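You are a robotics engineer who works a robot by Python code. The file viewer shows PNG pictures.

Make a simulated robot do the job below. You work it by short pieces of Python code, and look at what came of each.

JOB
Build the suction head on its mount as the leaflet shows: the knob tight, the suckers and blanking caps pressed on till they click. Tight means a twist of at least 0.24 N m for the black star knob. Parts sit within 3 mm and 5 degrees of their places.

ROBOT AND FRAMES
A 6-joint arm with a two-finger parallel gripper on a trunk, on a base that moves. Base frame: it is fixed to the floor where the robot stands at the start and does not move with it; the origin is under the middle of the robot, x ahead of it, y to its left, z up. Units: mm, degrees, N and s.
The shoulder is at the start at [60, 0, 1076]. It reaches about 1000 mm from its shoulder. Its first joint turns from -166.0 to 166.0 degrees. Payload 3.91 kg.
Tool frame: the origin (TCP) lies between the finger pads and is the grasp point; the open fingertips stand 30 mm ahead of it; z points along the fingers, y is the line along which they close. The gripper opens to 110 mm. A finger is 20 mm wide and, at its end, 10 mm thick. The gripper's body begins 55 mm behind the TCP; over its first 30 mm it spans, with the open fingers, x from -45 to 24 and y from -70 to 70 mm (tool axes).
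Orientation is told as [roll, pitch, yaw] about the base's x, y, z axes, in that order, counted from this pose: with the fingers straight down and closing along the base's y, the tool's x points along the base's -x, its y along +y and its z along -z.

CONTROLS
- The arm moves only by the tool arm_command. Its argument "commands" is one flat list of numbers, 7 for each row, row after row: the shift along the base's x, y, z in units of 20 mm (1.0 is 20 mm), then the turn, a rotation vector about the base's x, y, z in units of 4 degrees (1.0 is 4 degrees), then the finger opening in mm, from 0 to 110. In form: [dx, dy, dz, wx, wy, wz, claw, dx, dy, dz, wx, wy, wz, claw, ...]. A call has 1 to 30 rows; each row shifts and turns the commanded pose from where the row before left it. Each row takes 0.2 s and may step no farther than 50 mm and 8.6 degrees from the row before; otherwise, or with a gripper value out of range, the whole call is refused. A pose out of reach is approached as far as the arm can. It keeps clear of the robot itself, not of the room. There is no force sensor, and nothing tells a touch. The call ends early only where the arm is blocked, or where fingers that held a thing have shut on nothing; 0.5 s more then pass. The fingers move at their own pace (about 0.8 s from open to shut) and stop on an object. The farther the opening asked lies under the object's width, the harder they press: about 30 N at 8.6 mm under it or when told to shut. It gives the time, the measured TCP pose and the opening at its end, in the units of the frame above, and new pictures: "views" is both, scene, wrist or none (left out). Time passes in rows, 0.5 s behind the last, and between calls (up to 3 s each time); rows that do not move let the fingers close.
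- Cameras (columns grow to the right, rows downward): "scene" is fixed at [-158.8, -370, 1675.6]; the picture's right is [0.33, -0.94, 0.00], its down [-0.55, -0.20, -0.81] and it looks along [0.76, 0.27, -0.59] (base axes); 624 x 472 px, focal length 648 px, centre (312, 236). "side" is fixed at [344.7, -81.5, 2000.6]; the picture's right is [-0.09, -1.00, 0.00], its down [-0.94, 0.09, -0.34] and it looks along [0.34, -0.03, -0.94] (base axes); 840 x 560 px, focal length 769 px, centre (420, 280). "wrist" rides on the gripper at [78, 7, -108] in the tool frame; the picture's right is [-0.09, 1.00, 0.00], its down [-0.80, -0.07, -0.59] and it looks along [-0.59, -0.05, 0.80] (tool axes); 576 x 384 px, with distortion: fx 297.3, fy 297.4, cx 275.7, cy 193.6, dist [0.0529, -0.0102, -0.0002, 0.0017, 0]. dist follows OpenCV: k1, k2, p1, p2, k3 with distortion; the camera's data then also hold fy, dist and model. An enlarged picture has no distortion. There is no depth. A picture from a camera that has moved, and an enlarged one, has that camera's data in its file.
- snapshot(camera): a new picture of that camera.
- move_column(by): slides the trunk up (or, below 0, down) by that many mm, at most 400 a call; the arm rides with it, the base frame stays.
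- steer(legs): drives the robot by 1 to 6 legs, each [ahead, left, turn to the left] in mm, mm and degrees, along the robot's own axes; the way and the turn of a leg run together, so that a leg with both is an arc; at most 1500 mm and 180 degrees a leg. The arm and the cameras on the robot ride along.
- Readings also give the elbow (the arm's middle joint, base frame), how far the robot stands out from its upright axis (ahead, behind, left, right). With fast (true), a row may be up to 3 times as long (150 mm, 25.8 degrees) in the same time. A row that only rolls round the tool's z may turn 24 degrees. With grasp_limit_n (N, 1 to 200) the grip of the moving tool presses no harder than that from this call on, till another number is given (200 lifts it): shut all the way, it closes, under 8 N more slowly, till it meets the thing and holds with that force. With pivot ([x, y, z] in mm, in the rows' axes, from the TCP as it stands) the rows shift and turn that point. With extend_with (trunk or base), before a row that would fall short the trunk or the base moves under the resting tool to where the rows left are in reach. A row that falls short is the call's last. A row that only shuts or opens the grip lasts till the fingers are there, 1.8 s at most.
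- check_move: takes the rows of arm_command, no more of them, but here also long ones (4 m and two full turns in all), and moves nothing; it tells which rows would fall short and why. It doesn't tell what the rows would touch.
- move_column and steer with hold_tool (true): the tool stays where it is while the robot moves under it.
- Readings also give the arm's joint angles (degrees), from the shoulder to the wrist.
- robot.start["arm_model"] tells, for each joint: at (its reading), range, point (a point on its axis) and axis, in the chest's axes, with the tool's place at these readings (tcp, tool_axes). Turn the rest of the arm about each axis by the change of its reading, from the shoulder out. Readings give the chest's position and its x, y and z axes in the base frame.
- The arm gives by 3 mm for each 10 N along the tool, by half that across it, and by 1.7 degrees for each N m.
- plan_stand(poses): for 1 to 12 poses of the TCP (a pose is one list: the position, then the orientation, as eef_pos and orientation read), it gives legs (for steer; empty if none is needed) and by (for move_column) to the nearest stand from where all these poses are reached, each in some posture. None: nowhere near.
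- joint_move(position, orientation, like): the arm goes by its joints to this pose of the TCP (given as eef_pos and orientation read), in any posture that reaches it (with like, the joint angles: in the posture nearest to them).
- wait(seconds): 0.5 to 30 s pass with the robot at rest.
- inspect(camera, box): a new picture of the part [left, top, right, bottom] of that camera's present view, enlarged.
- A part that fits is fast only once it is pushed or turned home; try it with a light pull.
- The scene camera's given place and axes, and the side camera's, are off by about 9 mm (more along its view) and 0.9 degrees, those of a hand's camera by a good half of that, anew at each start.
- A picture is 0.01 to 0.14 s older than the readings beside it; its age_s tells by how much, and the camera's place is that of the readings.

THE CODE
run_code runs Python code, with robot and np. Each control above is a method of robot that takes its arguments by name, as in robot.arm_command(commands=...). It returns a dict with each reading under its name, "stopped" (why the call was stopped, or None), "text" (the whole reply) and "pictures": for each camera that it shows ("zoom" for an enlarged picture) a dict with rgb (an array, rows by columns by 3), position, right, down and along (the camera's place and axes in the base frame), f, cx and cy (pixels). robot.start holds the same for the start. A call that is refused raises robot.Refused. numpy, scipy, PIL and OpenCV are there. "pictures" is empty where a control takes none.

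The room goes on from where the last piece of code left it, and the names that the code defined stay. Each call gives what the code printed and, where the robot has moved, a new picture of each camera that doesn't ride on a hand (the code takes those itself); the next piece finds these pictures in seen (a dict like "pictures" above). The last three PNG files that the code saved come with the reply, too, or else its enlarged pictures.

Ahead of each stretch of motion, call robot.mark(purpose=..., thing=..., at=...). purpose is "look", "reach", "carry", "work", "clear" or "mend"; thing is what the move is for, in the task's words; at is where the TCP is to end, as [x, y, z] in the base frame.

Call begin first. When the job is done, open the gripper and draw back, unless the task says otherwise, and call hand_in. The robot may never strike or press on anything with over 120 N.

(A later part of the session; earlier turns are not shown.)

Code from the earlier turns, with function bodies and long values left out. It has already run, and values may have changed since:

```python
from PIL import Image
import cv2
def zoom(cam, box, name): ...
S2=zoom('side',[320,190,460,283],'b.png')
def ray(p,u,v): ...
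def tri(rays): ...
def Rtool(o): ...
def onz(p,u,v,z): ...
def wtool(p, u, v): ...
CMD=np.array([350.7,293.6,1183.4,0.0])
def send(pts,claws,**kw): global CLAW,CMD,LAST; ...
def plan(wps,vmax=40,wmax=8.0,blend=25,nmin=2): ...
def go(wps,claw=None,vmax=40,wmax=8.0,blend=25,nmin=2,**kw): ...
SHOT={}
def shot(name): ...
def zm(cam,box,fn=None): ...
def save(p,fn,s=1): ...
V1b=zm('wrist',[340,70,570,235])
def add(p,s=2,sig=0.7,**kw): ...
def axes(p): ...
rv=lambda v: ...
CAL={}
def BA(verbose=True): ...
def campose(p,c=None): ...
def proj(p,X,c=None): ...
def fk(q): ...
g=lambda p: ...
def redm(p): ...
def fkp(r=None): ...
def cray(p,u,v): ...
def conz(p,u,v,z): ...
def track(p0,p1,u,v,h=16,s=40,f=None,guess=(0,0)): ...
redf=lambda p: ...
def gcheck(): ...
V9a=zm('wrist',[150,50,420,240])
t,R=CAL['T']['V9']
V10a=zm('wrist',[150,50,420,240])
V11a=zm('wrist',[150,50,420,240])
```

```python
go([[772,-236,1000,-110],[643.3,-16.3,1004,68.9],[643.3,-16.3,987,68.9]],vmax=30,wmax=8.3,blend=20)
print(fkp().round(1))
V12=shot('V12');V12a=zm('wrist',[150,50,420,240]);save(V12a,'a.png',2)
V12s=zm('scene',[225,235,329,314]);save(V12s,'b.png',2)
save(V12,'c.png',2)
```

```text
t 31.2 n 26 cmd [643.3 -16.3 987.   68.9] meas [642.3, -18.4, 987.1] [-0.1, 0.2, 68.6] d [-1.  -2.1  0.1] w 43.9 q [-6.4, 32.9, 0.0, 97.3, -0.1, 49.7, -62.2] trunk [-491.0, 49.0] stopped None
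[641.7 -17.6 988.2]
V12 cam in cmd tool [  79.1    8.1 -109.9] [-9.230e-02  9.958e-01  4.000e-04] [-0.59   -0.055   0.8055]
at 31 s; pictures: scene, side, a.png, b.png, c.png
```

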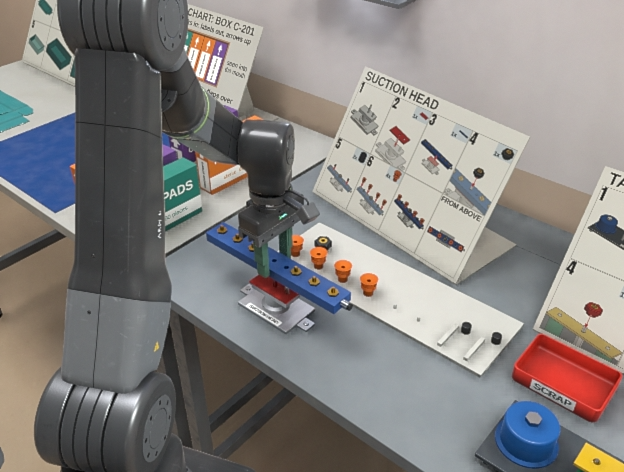

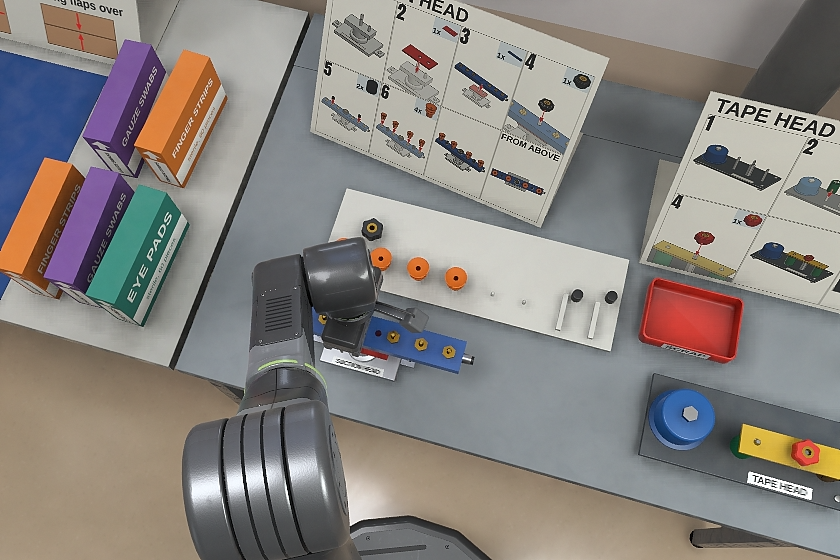

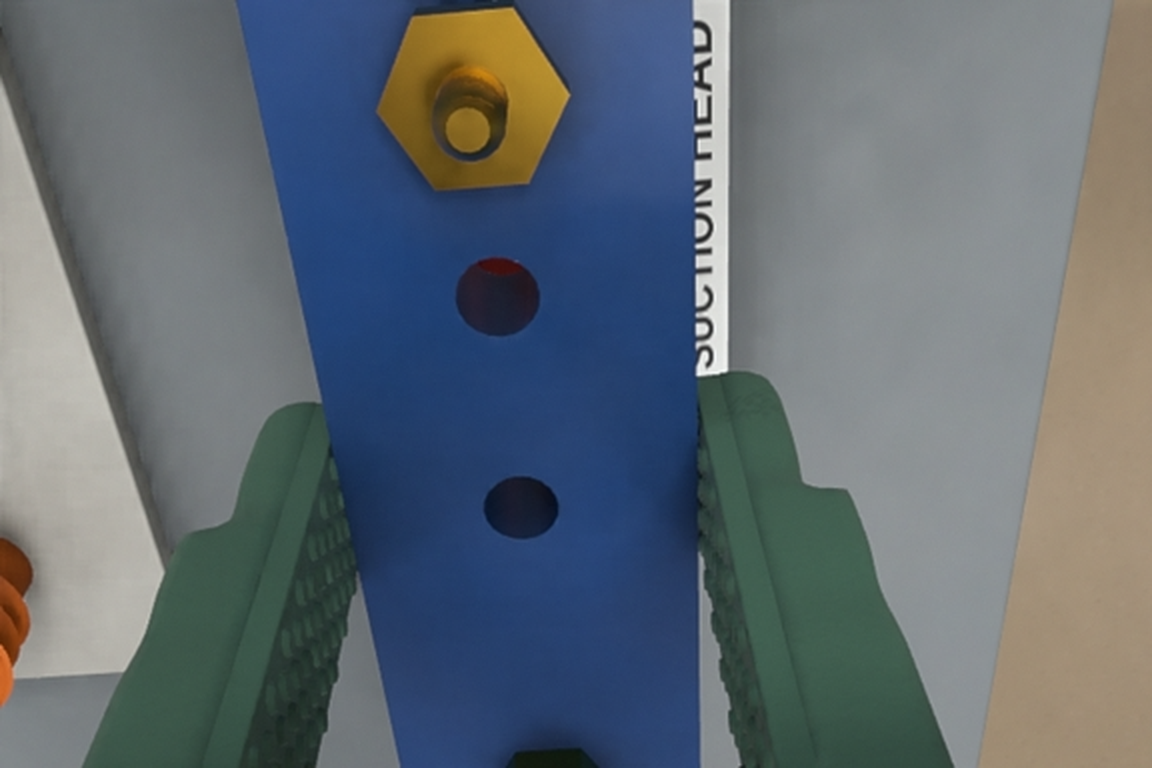

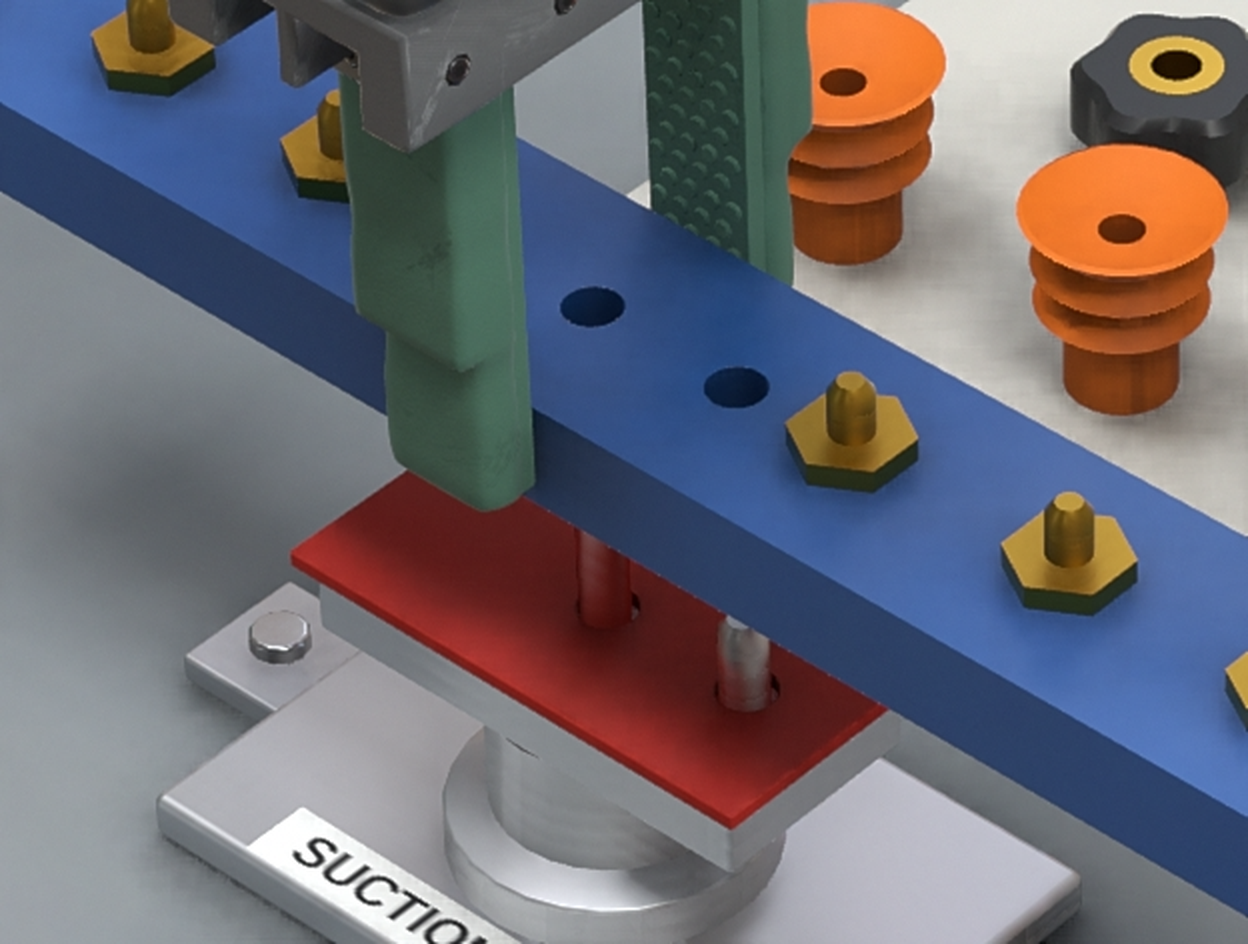

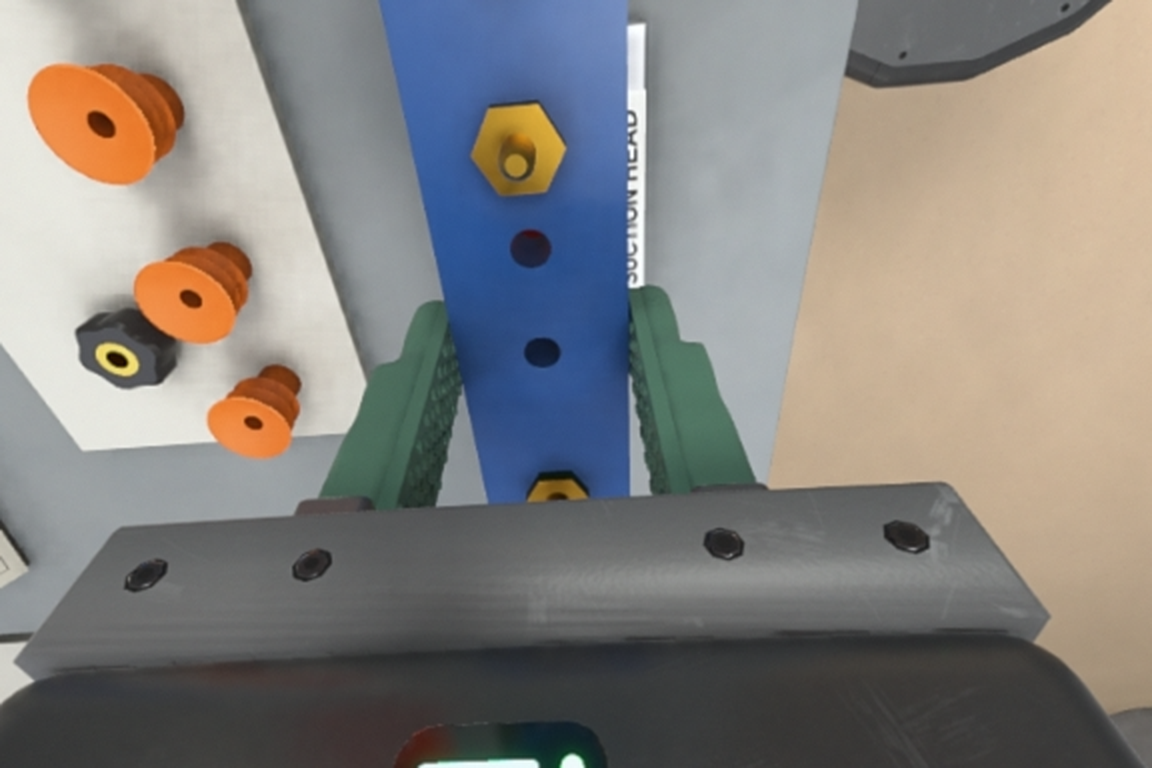

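```python
V12b=zm('wrist',[10,110,190,235]);save(V12b,'a.png',2)
V12d=zm('side',[345,298,485,391]);save(V12d,'b.png',2)
V12e=zm('scene',[260,250,364,329]);save(V12e,'c.png',2)
```

```text
at 31 s; pictures: a.png, b.png, c.png
```

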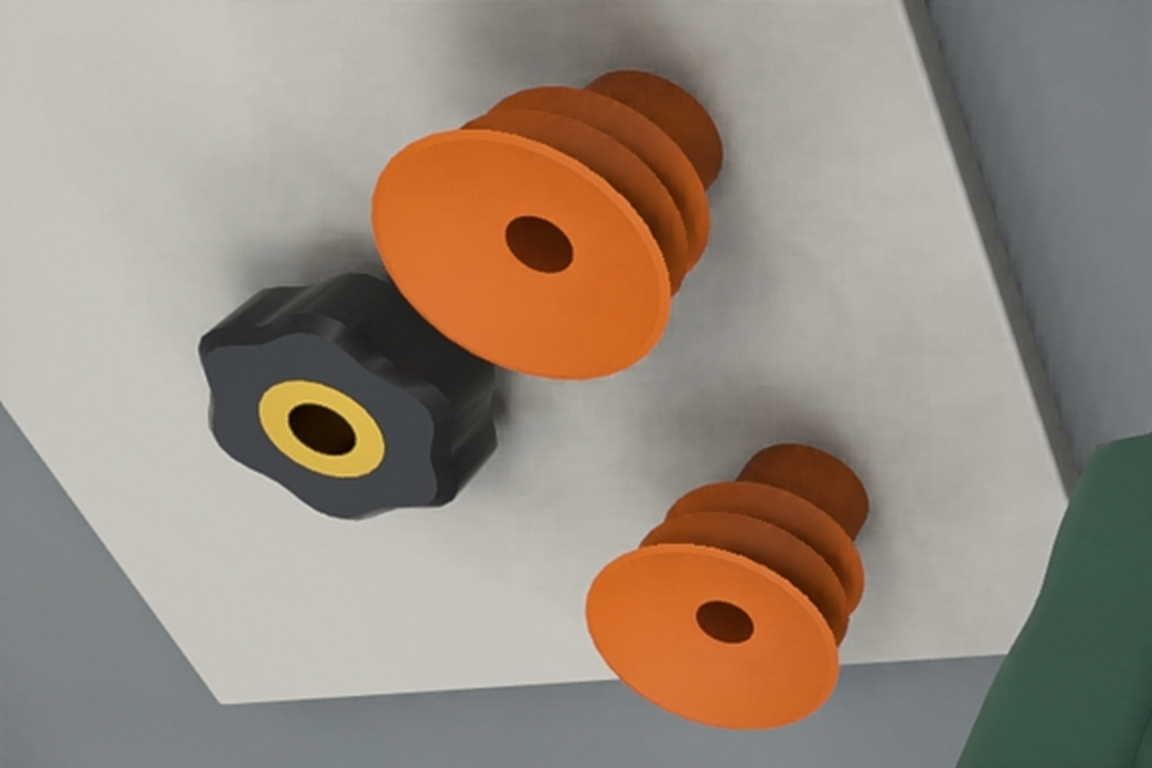

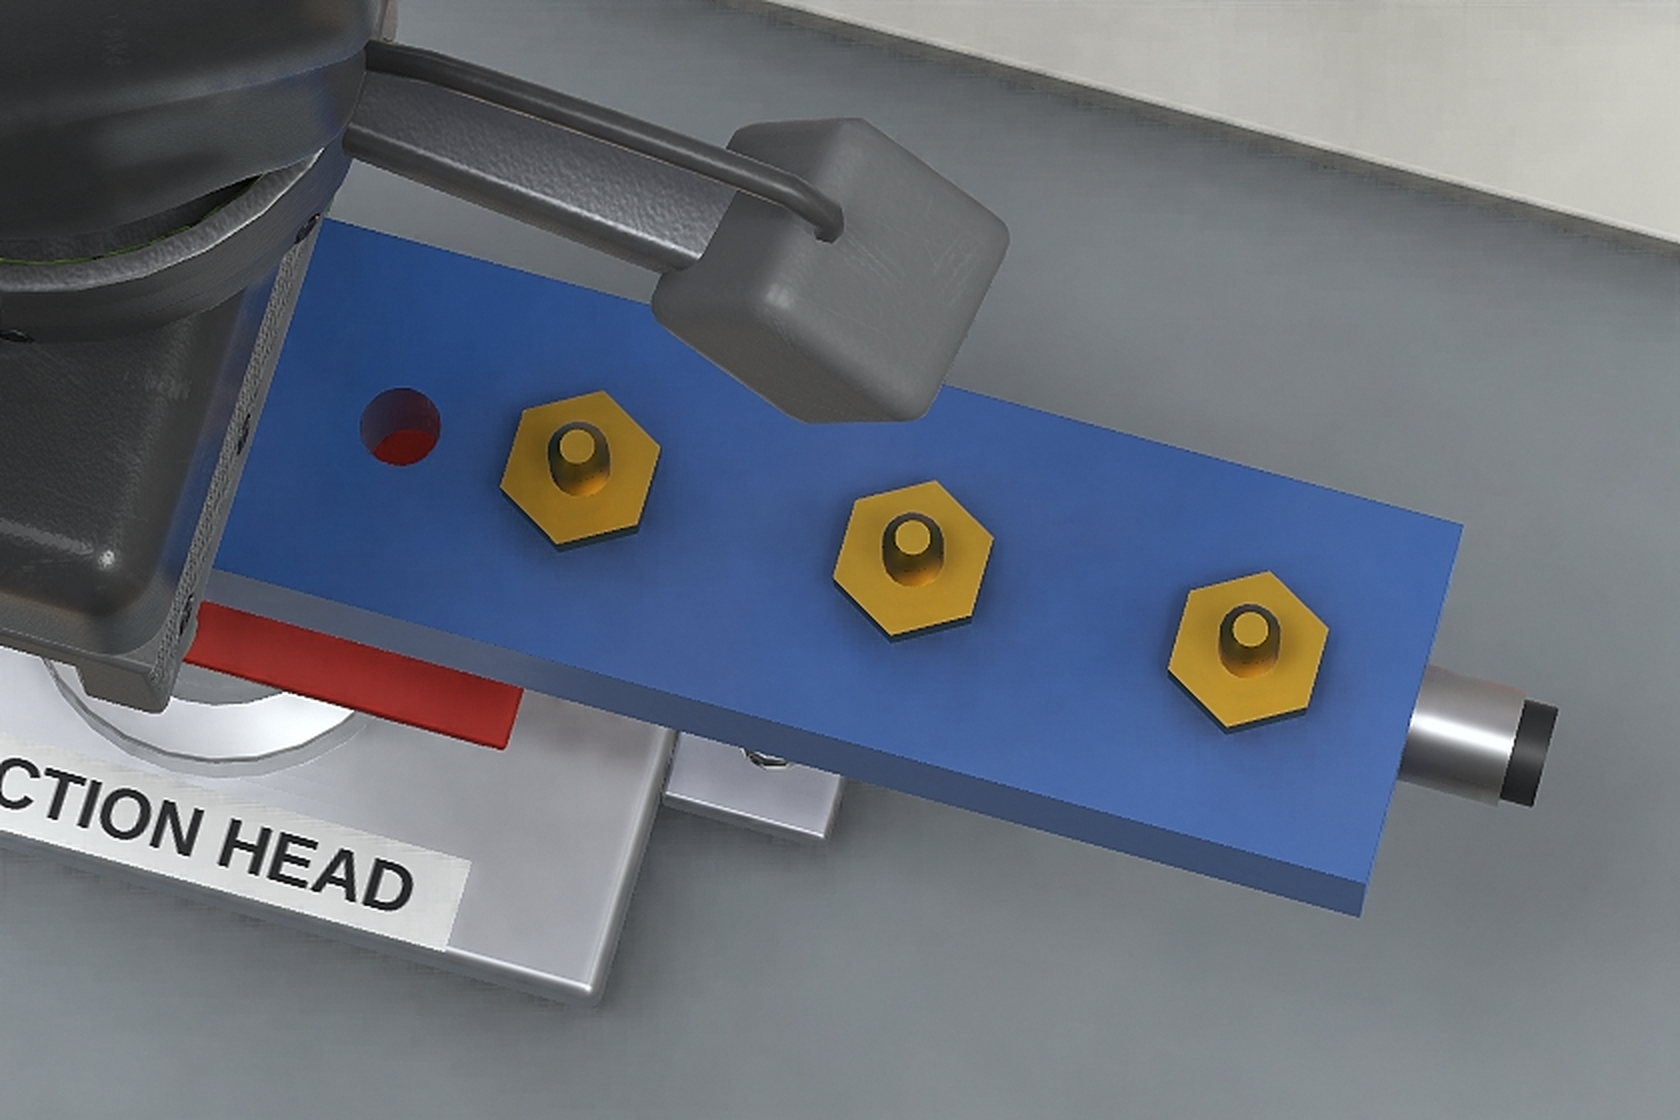

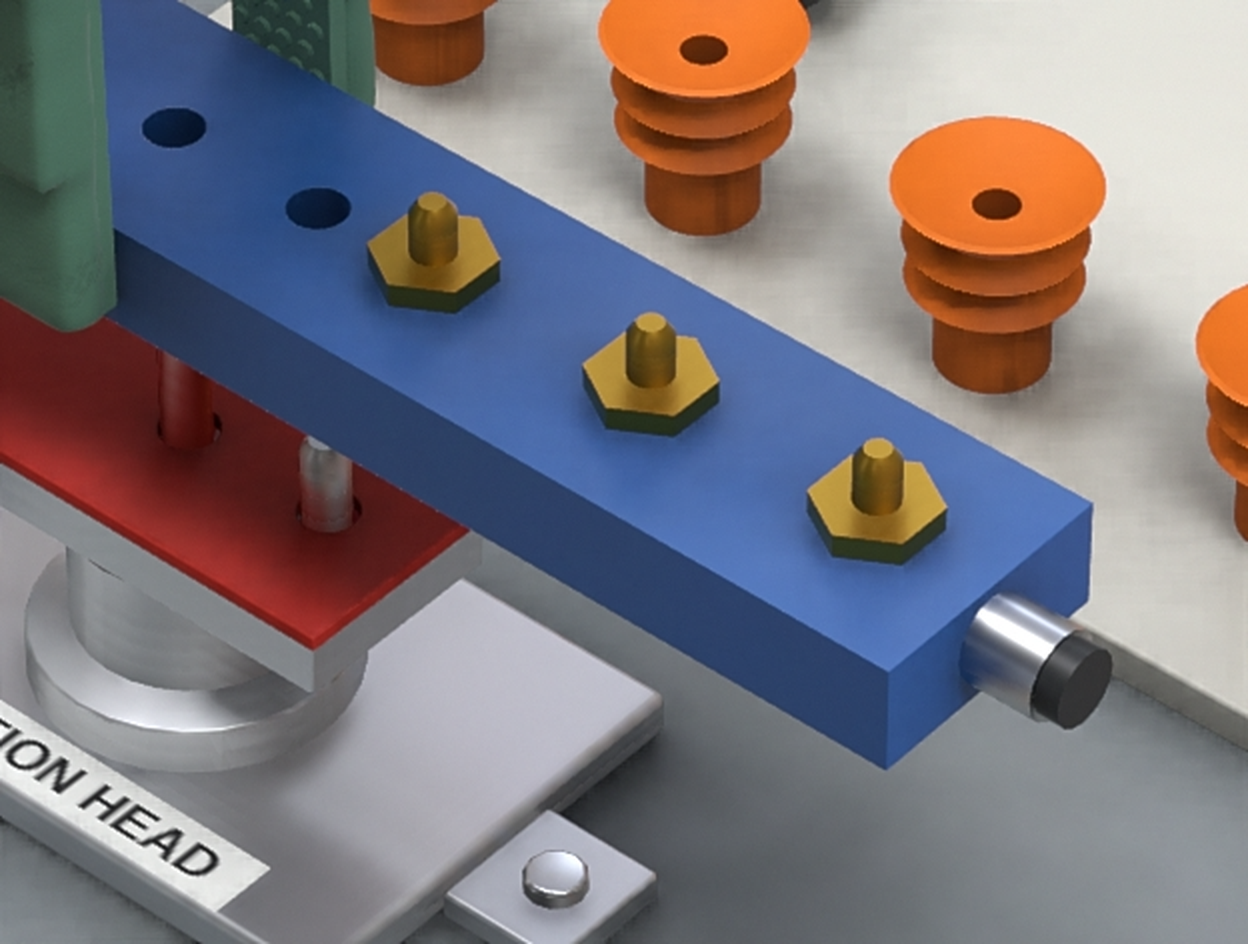

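```python
add(V12b,sig=1,h2=(539,244.5),h1=(724.5,621.5),knob=(322,428.5),tray_FL=(220,705))
add(V12a,B_hc=(521,507.5),B_hp=(497.5,296.5),B_n3=(467.5,130))
add(V12d,B_hp=(400,426.5),B_n3=(576.5,446),B_n2=(912,537),B_n1=(1250,629),B_c1=(1463,525),B_c2=(1367,885))
add(V12e,B_hc=(174,127.5),B_hp=(318,207.5),B_n3=(432,200),B_n2=(651.5,321.5),B_n1=(878,447),B_c1=(1093,505),B_c2=(888,671))
BA(False)
t,R=CAL['T']['V12']
for n in ['B_hc','B_hp','B_n3','B_n2','B_n1','B_c1','B_c2','stud_top','pin_top']:print(n,CAL['P'][n].round(2),((CAL['P'][n]-t)@R).round(2))
az=lambda v:np.degrees(np.arctan2(v[1],v[0]))
P=CAL['P'];print(az(P['B_hc']-P['B_n1']),az(P['stud_top']-P['pin_top']),az(P['m_FL']+P['m_NL']-P['m_FR']-P['m_NR']))
```

```text
rms 0.49 params [-4.06 -0.13  7.6   0.45  0.38 -0.12  5.25  2.83 -4.97 -0.2   0.74 -0.12
  4.52  2.41 -3.11  0.21  0.13 -0.35  9.72  0.86 -0.95 -0.92 -0.72]
fing [ 0.1 -0.4 -0.4 -0.3 -0.1  0.   0.1 -0.3  0.1 -0.   0.2  1.2 -0.7  0.
 -0.1 -0.3 -0.5 -0.1]
V1 true-cmd [ 0.5  -2.45 -2.62] true-meas [-0.03  0.08 -0.06] [-2.400e-01 -2.000e-02 -7.483e+01]
V2 true-cmd [ 0.95  0.63 -0.82] true-meas [ 0.11  0.07 -0.03] [ -0.26   0.17 -95.  ]
V3 true-cmd [-1.9   0.48 -1.  ] true-meas [ 0.39 -0.1   0.27] [ 2.300e-01 -1.000e-02 -9.577e+01]
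V5 true-cmd [-1.03 -1.35  0.09] true-meas [-0.12 -0.29  0.24] [  -0.17   -0.2  -111.2 ]
V9 true-cmd [-3.07 -2.65 -1.2 ] true-meas [ 0.39 -0.38 -0.11] [-1.9000e-01  8.0000e-02 -1.1278e+02]
V12 true-cmd [-1.56 -0.73  0.71] true-meas [-0.56  0.92 -0.17] [-0.11  0.16 68.63]
B_hc [641.62 -17.46 971.77] [ 4.100e-01 -1.000e-02  1.595e+01]
B_hp [631.46 -43.56 971.89] [28.41 -0.06 15.9 ]
B_n3 [623.56 -63.98 984.99] [50.34 -0.16  2.86]
B_n2 [ 609.13 -101.3   984.9 ] [90.35 -0.33  3.06]
B_n1 [ 594.61 -138.52  985.03] [130.31  -0.37   3.04]
B_c1 [ 607.89 -165.1   971.39] [150.18 -22.39  16.78]
B_c2 [ 566.65 -149.26  972.21] [150.46  21.78  15.88]
stud_top [642.67 -16.88 946.54] [-0.59 -0.72 41.17]
pin_top [632.55 -42.97 927.4 ] [27.35 -0.77 60.39]
68.7798106147637 68.80118092623661 68.95130506342029
at 31 s; pictures: none, as the robot has not moved
```

```python
def bcheck():
    s=zm('scene',[260,250,364,329]);d=zm('side',[345,298,485,391]);D=[]
    for n,a,b in [('B_n3',(432/2,230/2),(578/2,466/2)),('B_n2',(651.5/2,351.5/2),(912/2,557/2)),('B_n1',(878/2,477/2),(1250/2,649/2))]:
        X0=CAL['P'][n];X=X0+CMD[:3]-SHOT['V12']['cmd'][:3]
        u=track(V12e,s,*a,h=40,s=25,guess=proj(s,X)-proj(s,X0));v=track(V12d,d,*b,h=40,s=25,guess=proj(d,X)-proj(d,X0))
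        a0=proj(s,X0);b0=proj(d,X0)
        x,e=tri([cray(s,*(a0+u[:2]-np.array(a))),cray(d,*(b0+v[:2]-np.array(b)))])
        print(n,x.round(2),(x-X0).round(2),np.round([u[2],v[2]],2),np.round(e[0],2));D.append(x-X0)
    print('hc ~',(CAL['P']['B_hc']+D[0]+(D[0]-D[2])*50/80).round(2),'stud',CAL['P']['stud_top'].round(2))
    return s
go([CMD+[0.8,0.4,-5.5,0.1]],vmax=4)
s=bcheck()
```

```text
t 32.3 n 3 cmd [644.1 -15.9 981.5  69. ] meas [643.3, -18.4, 980.3] [-0.1, 0.2, 68.6] d [-0.8 -2.5 -1.2] w 43.9 q [-6.3, 33.8, 0.0, 97.3, -0.1, 48.8, -62.3] trunk [-491.0, 49.0] stopped None
B_n3 [625.13 -64.49 978.18] [ 1.57 -0.51 -6.81] [1.   0.99] 0.02
B_n2 [ 610.67 -101.82  978.11] [ 1.54 -0.52 -6.79] [0.99 0.97] 0.02
B_n1 [ 596.14 -139.03  978.26] [ 1.53 -0.51 -6.77] [1.   0.96] 0.02
hc ~ [643.21 -17.98 964.93] stud [642.67 -16.88 946.54]
at 32 s; pictures: scene, side, 120_zoom.png, 121_zoom.png
```

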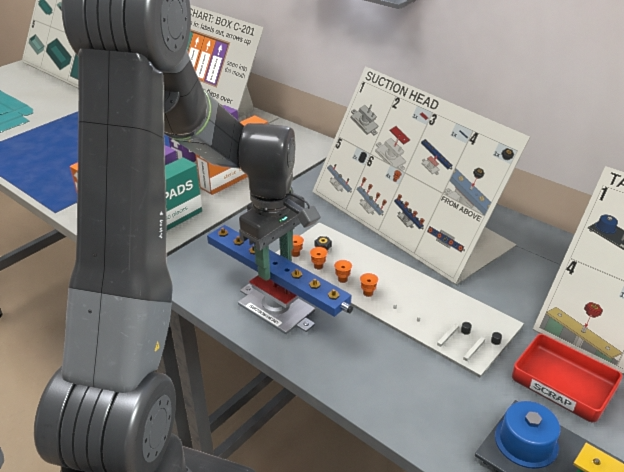

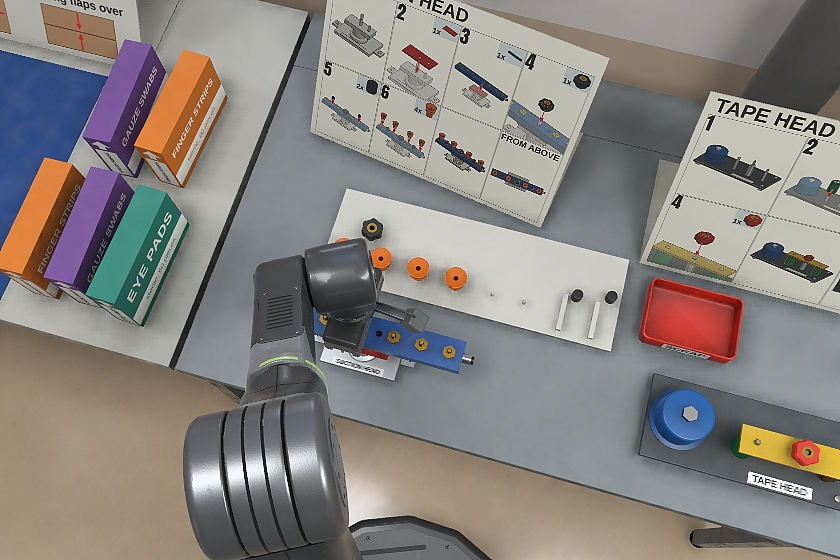

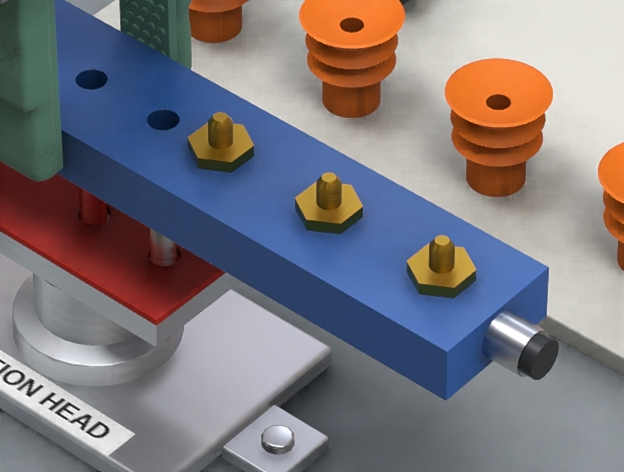

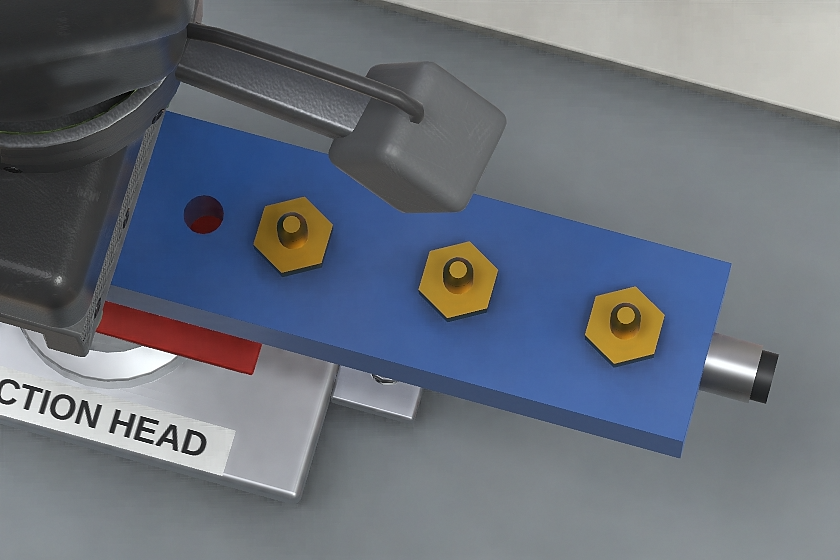

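```python
send([CMD+[-0.2,1.2,0,0]],[0])
s=bcheck();save(s,'a.png')
```

```text
t 32.9 n 1 cmd [643.9 -14.7 981.5  69. ] meas [643.2, -16.6, 980.8] [-0.1, 0.2, 68.6] d [-0.7 -1.9 -0.7] w 43.9 q [-6.5, 33.8, 0.0, 97.3, -0.1, 48.8, -62.2] trunk [-491.0, 49.0] stopped None
B_n3 [625.41 -63.57 978.4 ] [ 1.86  0.4  -6.59] [0.99 0.98] 0.0
B_n2 [ 610.97 -100.9   978.3 ] [ 1.84  0.4  -6.6 ] [1.   0.96] 0.01
B_n1 [ 596.48 -138.09  978.41] [ 1.87  0.43 -6.62] [1.   0.96] 0.02
hc ~ [643.47 -17.08 965.19] stud [642.67 -16.88 946.54]
at 33 s; pictures: scene, side, a.png
```

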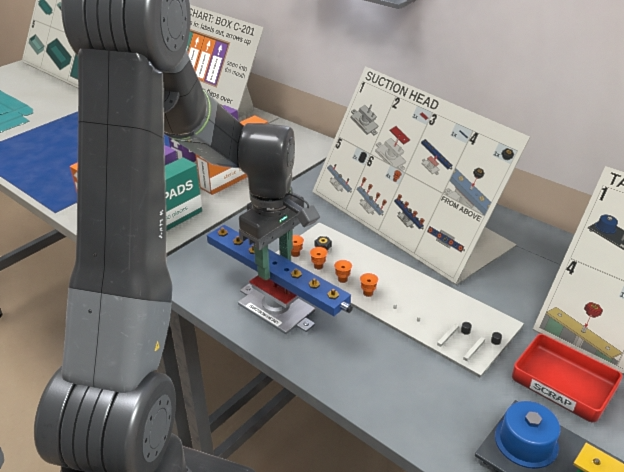

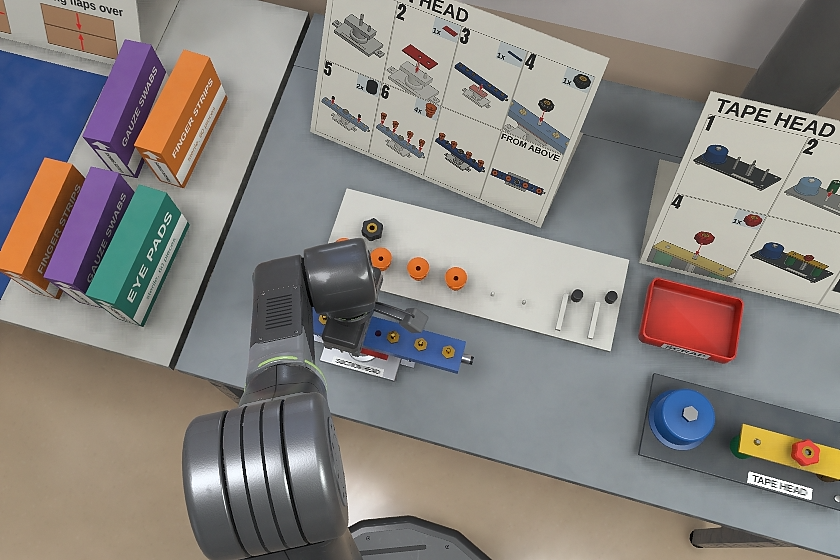

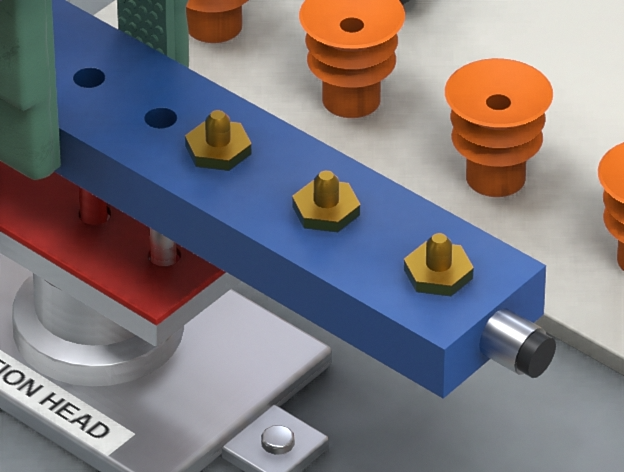

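```python
go([CMD+[-0.3,0,-1,0],CMD+[-0.3,0,-17,0]],vmax=4,blend=0.5)
s=bcheck();save(s,'a.png')
V13=shot('V13');V13a=zm('wrist',[150,50,420,240]);save(V13a,'b.png',1)
```

```text
t 34.5 n 7 cmd [643.6 -14.7 964.5  69. ] meas [642.6, -17.1, 964.2] [-0.2, 0.0, 68.5] d [-1.  -2.4 -0.3] w 43.9 q [-6.7, 35.4, 0.0, 98.4, -0.3, 46.0, -61.9] trunk [-491.0, 49.0] stopped None
B_n3 [624.11 -62.66 961.78] [  0.55   1.32 -23.22] [0.98 0.94] 0.0
B_n2 [609.59 -99.98 961.68] [  0.47   1.32 -23.22] [0.98 0.93] 0.01
B_n1 [ 595.06 -137.21  961.8 ] [  0.45   1.32 -23.23] [0.98 0.92] 0.04
hc ~ [642.24 -16.14 948.56] stud [642.67 -16.88 946.54]
V13 cam in cmd tool [  78.2    8.9 -108.5] [-0.0939  0.9956  0.0046] [-0.5911 -0.0594  0.8043]
at 35 s; pictures: scene, side, a.png, b.png
```

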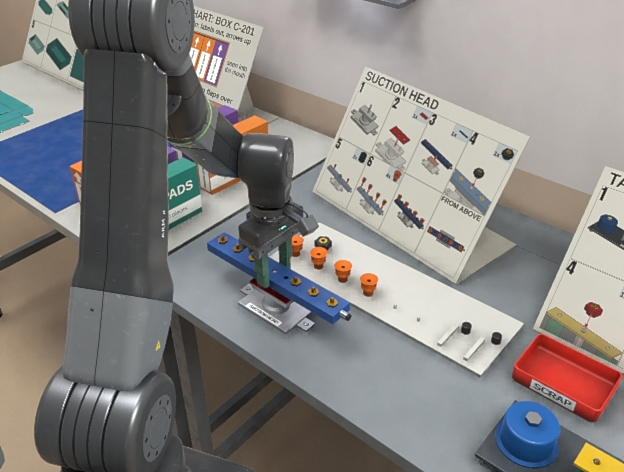

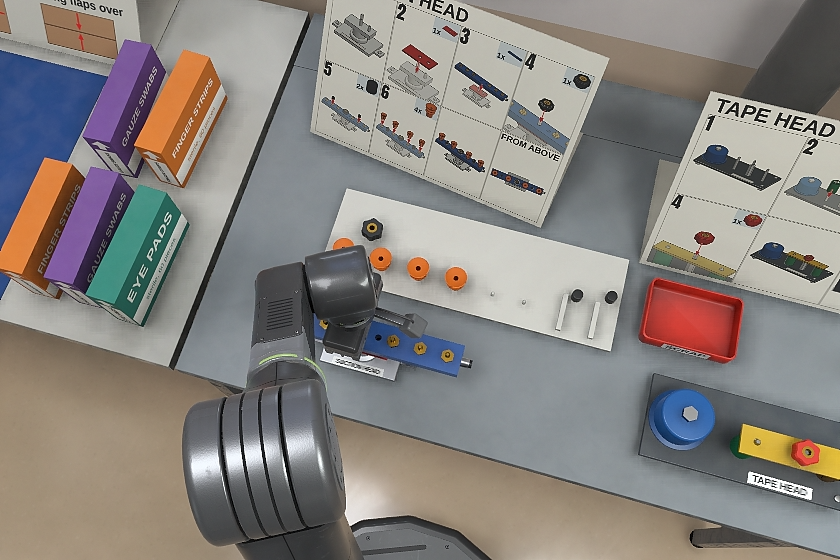

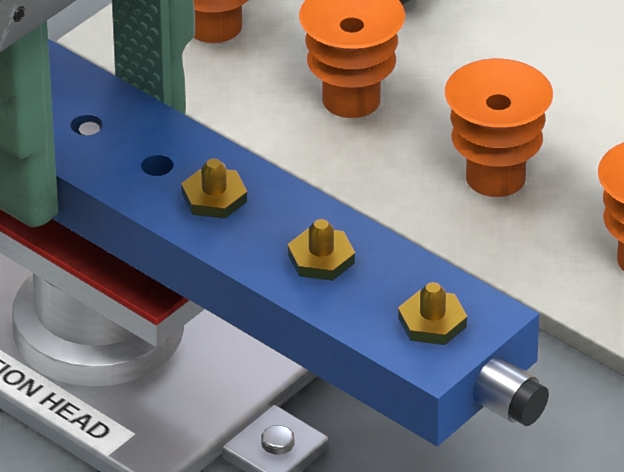

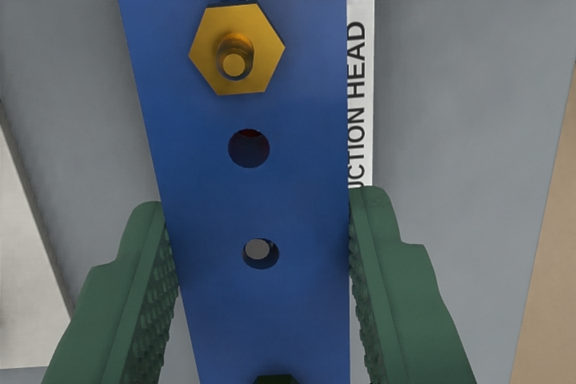

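```python
go([CMD+[0,-0.7,-2,0.3],CMD+[0,-0.7,-20,0.3]],vmax=4.5,blend=1)
s=bcheck();save(s,'a.png')
V14=shot('V14');V14a=zm('wrist',[150,50,420,240]);save(V14a,'b.png',1)
```

```text
t 36.4 n 7 cmd [643.6 -15.4 944.5  69.3] meas [641.9, -16.3, 946.2] [0.1, 0.0, 69.1] d [-1.7 -0.9  1.7] w 43.9 q [-6.4, 37.5, 0.0, 98.8, 0.0, 43.6, -62.8] trunk [-491.0, 49.0] stopped None
B_n3 [624.32 -63.88 944.42] [  0.76   0.1  -40.57] [0.95 0.91] 0.05
B_n2 [ 610.17 -101.36  944.31] [  1.04  -0.06 -40.59] [0.96 0.87] 0.07
B_n1 [ 595.98 -138.72  944.41] [  1.37  -0.2  -40.62] [0.97 0.87] 0.08
hc ~ [642.   -17.18 931.22] stud [642.67 -16.88 946.54]
V14 cam in cmd tool [  79.9    8.  -110.6] [-0.0905  0.9959  0.    ] [-0.5919 -0.0538  0.8042]
at 36 s; pictures: scene, side, a.png, b.png
```

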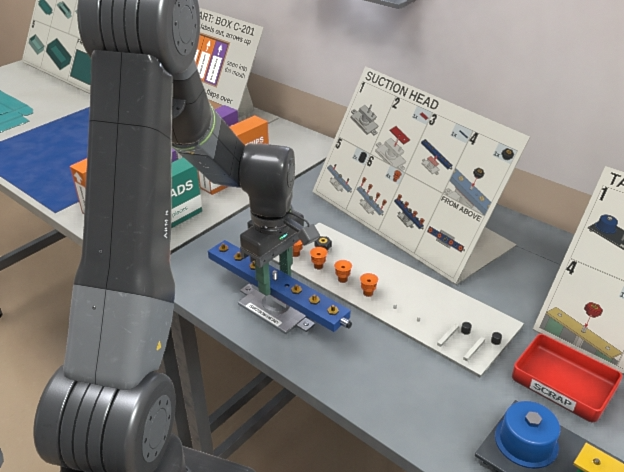

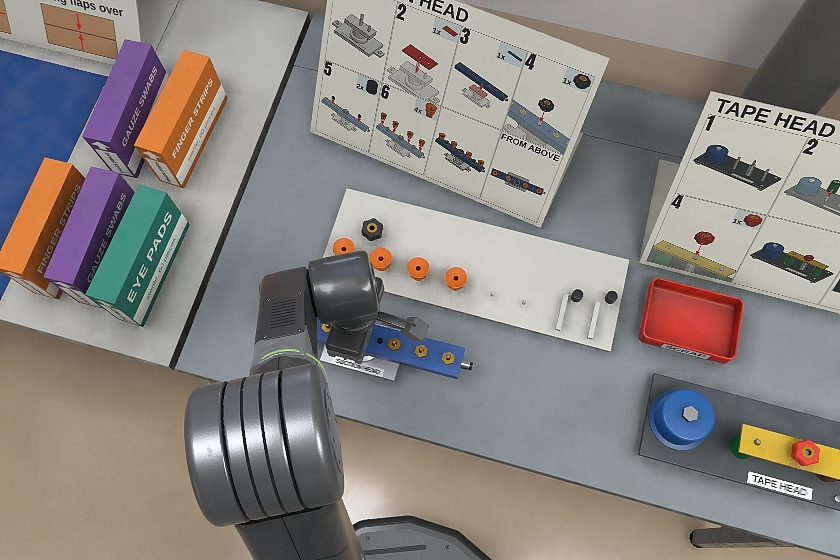

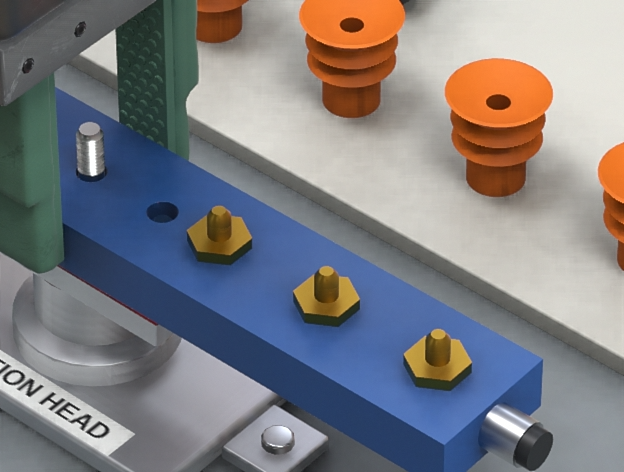

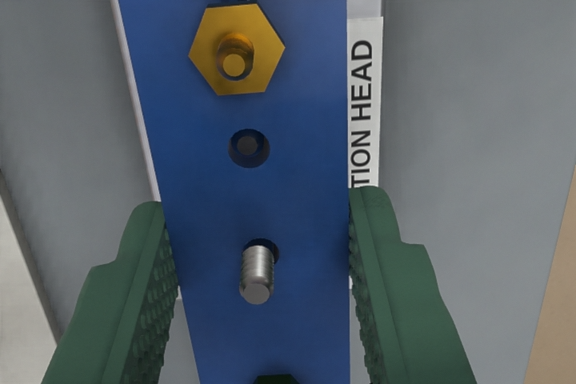

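```python
from scipy.ndimage import map_coordinates
def ortho(p,c,z,half=25,res=0.1):
    # top view at height z: up=+x, left=+y
    n=int(2*half/res);g_=(np.arange(n)+.5)*res-half
    X=np.stack([c[0]-g_[:,None]+0*g_[None,:],c[1]-g_[None,:]+0*g_[:,None],np.full((n,n),z)],-1)
    uv=proj(p,X).astype(np.float32)-0.5
    return cv2.remap(p['rgb'],uv[...,0],uv[...,1],cv2.INTER_CUBIC)
K=CAL['P']['knob'];print(K)
Image.fromarray(np.hstack([ortho(p,K,K[2]) for p in (S2,V1b,V12b)])).point(lambda v:255*(v/255)**0.6).save('a.png')
```

```text
[828.18759752 -43.88902327 888.75604407]
at 36 s; pictures: a.png
```

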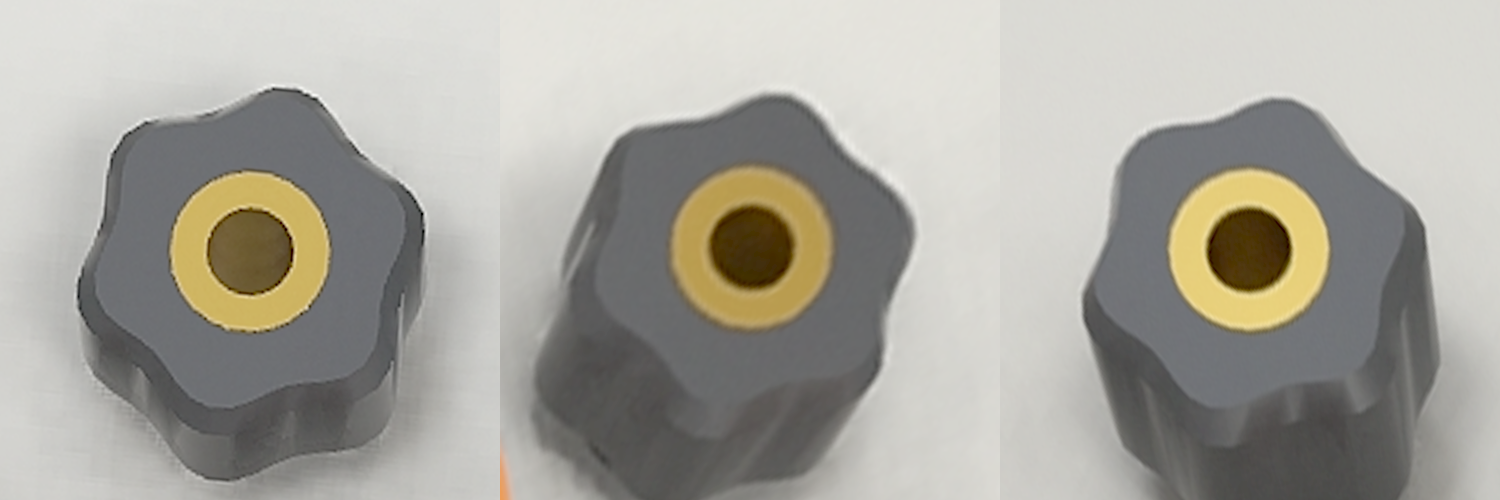

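```python
robot.mark(purpose='clear',thing='blue bar',at=[643,-16,995])
send([CMD],[60])
robot.mark(purpose='reach',thing='black star knob',at=[828.2,-43.9,905])
pts=plan([[643.6,-15.4,1000,69.3],[829.5,-43.2,975,168],[829.5,-43.2,935,168]],vmax=36,wmax=8.4,blend=18)
send(pts,[60 if i<4 else 44 for i in range(len(pts))])
print(fkp().round(1))
V15=shot('V15');V15a=zm('wrist',[150,50,420,240]);save(V15a,'a.png',2);save(V15,'b.png',1)
```

```text
t 37.1 n 1 cmd [643.6 -15.4 944.5  69.3] meas [641.1, -18.3, 944.1] [0.1, 0.1, 69.1] d [-2.5 -2.9 -0.4] w 59.9 q [-6.3, 37.8, 0.0, 99.0, -0.1, 43.2, -62.9] trunk [-491.0, 49.0] stopped None
t 40.8 n 16 cmd [829.5 -43.2 935.  168. ] meas [827.9, -46.3, 933.5] [0.0, 0.0, 167.8] d [-1.6 -3.1 -1.5] w 43.8 q [-1.9, 56.2, 0.0, 62.5, 0.0, 61.2, -166.1] trunk [-491.0, 49.0] stopped None
[825.7 -45.5 934.4]
V15 cam in cmd tool [  75.5    9.1 -108.8] [-0.0896  0.996   0.    ] [-0.5913 -0.0531  0.8048]
at 41 s; pictures: scene, side, a.png, b.png
```

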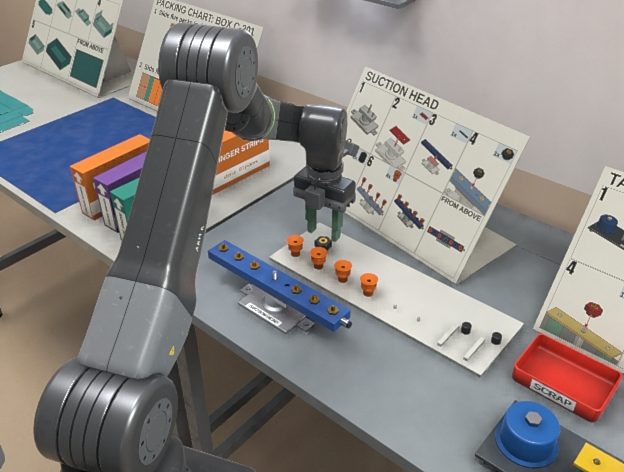

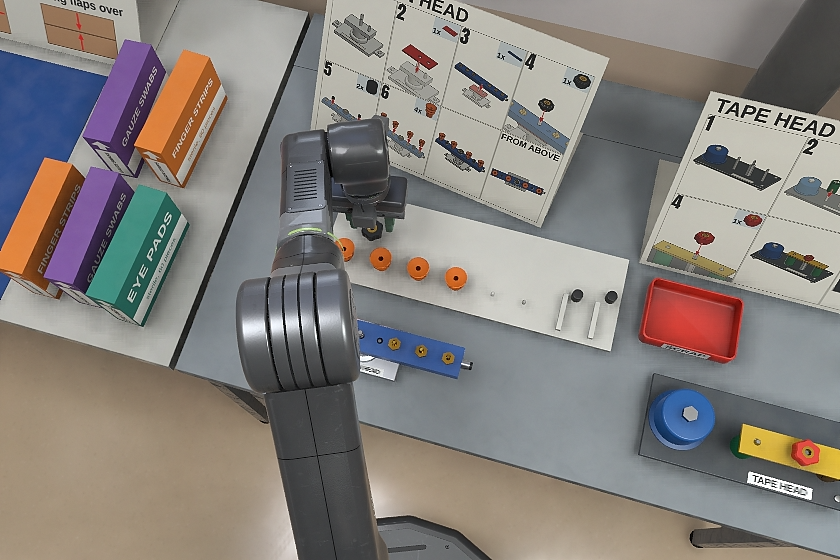

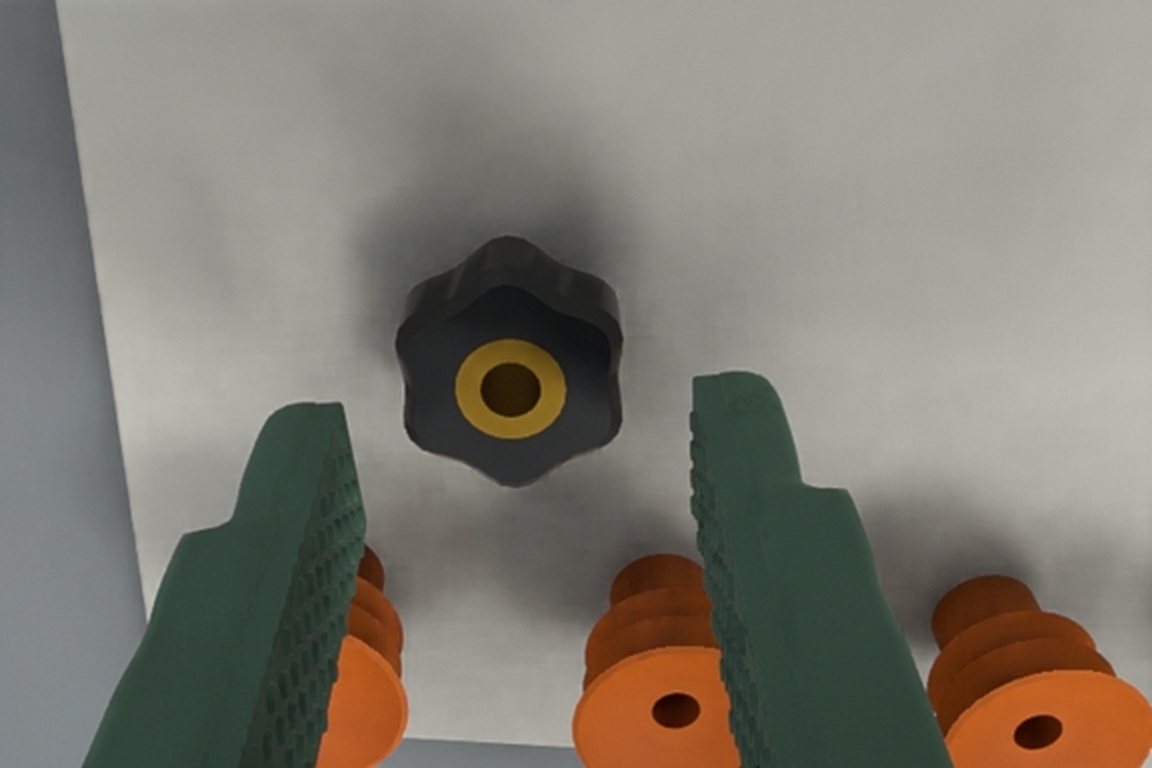

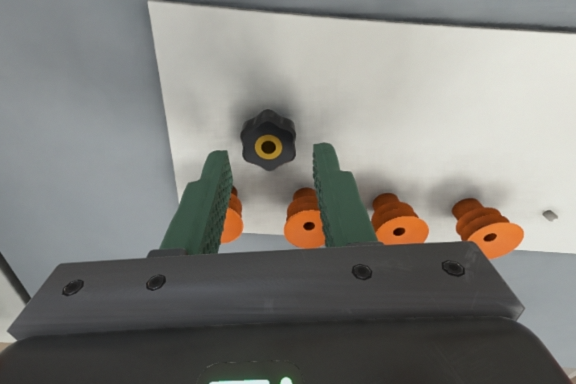

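```python
add(V15a,knob=(510.5,389),h2=(676,710.5),h3=(1038,732))
BA(False)
t,R=CAL['T']['V15'];K=CAL['P']['knob'];print(K,t,((K-t)@R).round(2))
def tray(p,u,v):
    d=CAL['he'][1]@np.array([(u-p['cx'])/p['f'],(v-p['cy'])/p['f'],1]);return CAL['he'][0],d
def tonz(p,u,v,z):
    o,d=tray(p,u,v);return o+d*(z-o[2])/d[2]
def brass(p):
    a=p['rgb'].astype(float);a=cv2.GaussianBlur(a,(0,0),0.8)
    m=((a[...,0]-a[...,2])>45)&(a[...,1]>0.62*a[...,0])
    cs,_=cv2.findContours(m.astype(np.uint8),cv2.RETR_EXTERNAL,cv2.CHAIN_APPROX_NONE)
    return [(np.array(e[0])+.5,e[1]) for e in (cv2.fitEllipse(c) for c in cs if len(c)>60)]
print(brass(V15a))
d=K-t
go([[CMD[0]+0.7*d[0],CMD[1]+0.7*d[1],905.5,168]],vmax=10,claw=40)
V16=shot('V16');V16a=zm('wrist',[200,110,344,206]);save(V16a,'a.png',2)
print(fkp(),[(b,tonz(V16a,*b[0],fkp()[2]-K[2])) for b in brass(V16a)])
```

```text
rms 0.49 params [-4.76 -0.35  8.47  0.46  0.36 -0.13  4.6   2.79 -4.19 -0.19  0.75 -0.13
  4.53  2.41 -3.24  0.21  0.15 -0.35  9.73  0.89 -1.16 -1.11 -0.68]
  big n1 wrist V1 [1.3 2.5]
fing [ 0.1 -0.4 -0.5 -0.3 -0.2 -0.  -0.  -0.3 -0.  -0.   0.1  1.2 -0.7 -0.
 -0.1 -0.4 -0.6 -0.2]
V1 true-cmd [ 0.5  -2.36 -2.54] true-meas [-0.03  0.16  0.03] [-2.300e-01 -2.000e-02 -7.482e+01]
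V2 true-cmd [ 1.01  0.54 -0.84] true-meas [ 0.16 -0.01 -0.05] [ -0.25   0.16 -95.01]
V3 true-cmd [-1.83  0.43 -1.06] true-meas [ 0.47 -0.15  0.2 ] [  0.23  -0.   -95.77]
V5 true-cmd [-1.02 -1.25  0.1 ] true-meas [-0.11 -0.19  0.25] [  -0.17   -0.2  -111.19]
V9 true-cmd [-2.88 -2.74 -1.24] true-meas [ 0.57 -0.46 -0.15] [-1.8000e-01  8.0000e-02 -1.1279e+02]
V12 true-cmd [-1.58 -0.67  0.78] true-meas [-0.58  0.99 -0.1 ] [-0.12  0.15 68.63]
V15 true-cmd [-2.37 -2.16 -0.43] true-meas [-0.23  0.02 -0.05] [-3.0000e-02  4.0000e-02  1.6784e+02]
[828.72178882 -43.77350045 888.31089762] [827.12718025 -45.3642324  934.57133699] [ 1.19 -1.86 46.26]
[(array([238.18548584, 373.76055908]), (72.7619857788086, 97.10253143310547)), (array([165.04441833, 351.39535522]), (2.137376546859741, 38.824256896972656)), (array([553.26342773, 329.00061035]), (5.599087715148926, 64.77066040039062)), (array([185.20600891, 333.98193359]), (34.93364334106445, 97.93217468261719)), (array([255.26321411, 194.85850525]), (48.7846794128418, 54.698036193847656))]
t 42.2 n 5 cmd [830.6 -42.1 905.5 168. ] meas [828.9, -45.6, 904.9] [0.1, -0.1, 167.8] d [-1.7 -3.5 -0.6] w 39.8 q [-1.9, 58.8, 0.0, 62.6, 0.0, 58.5, -166.1] trunk [-491.0, 49.0] stopped None
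V16 cam in cmd tool [  76.6   10.4 -106.6] [-0.0906  0.9959  0.0018] [-0.5921 -0.0553  0.804 ]
[827.57096207 -45.43610309 905.70084774] [((array([273.32131958, 265.43081665]), (101.41131591796875, 122.83190155029297)), array([-0.61677958, -1.51593131, 17.38995012]))]
at 42 s; pictures: scene, side, a.png
```

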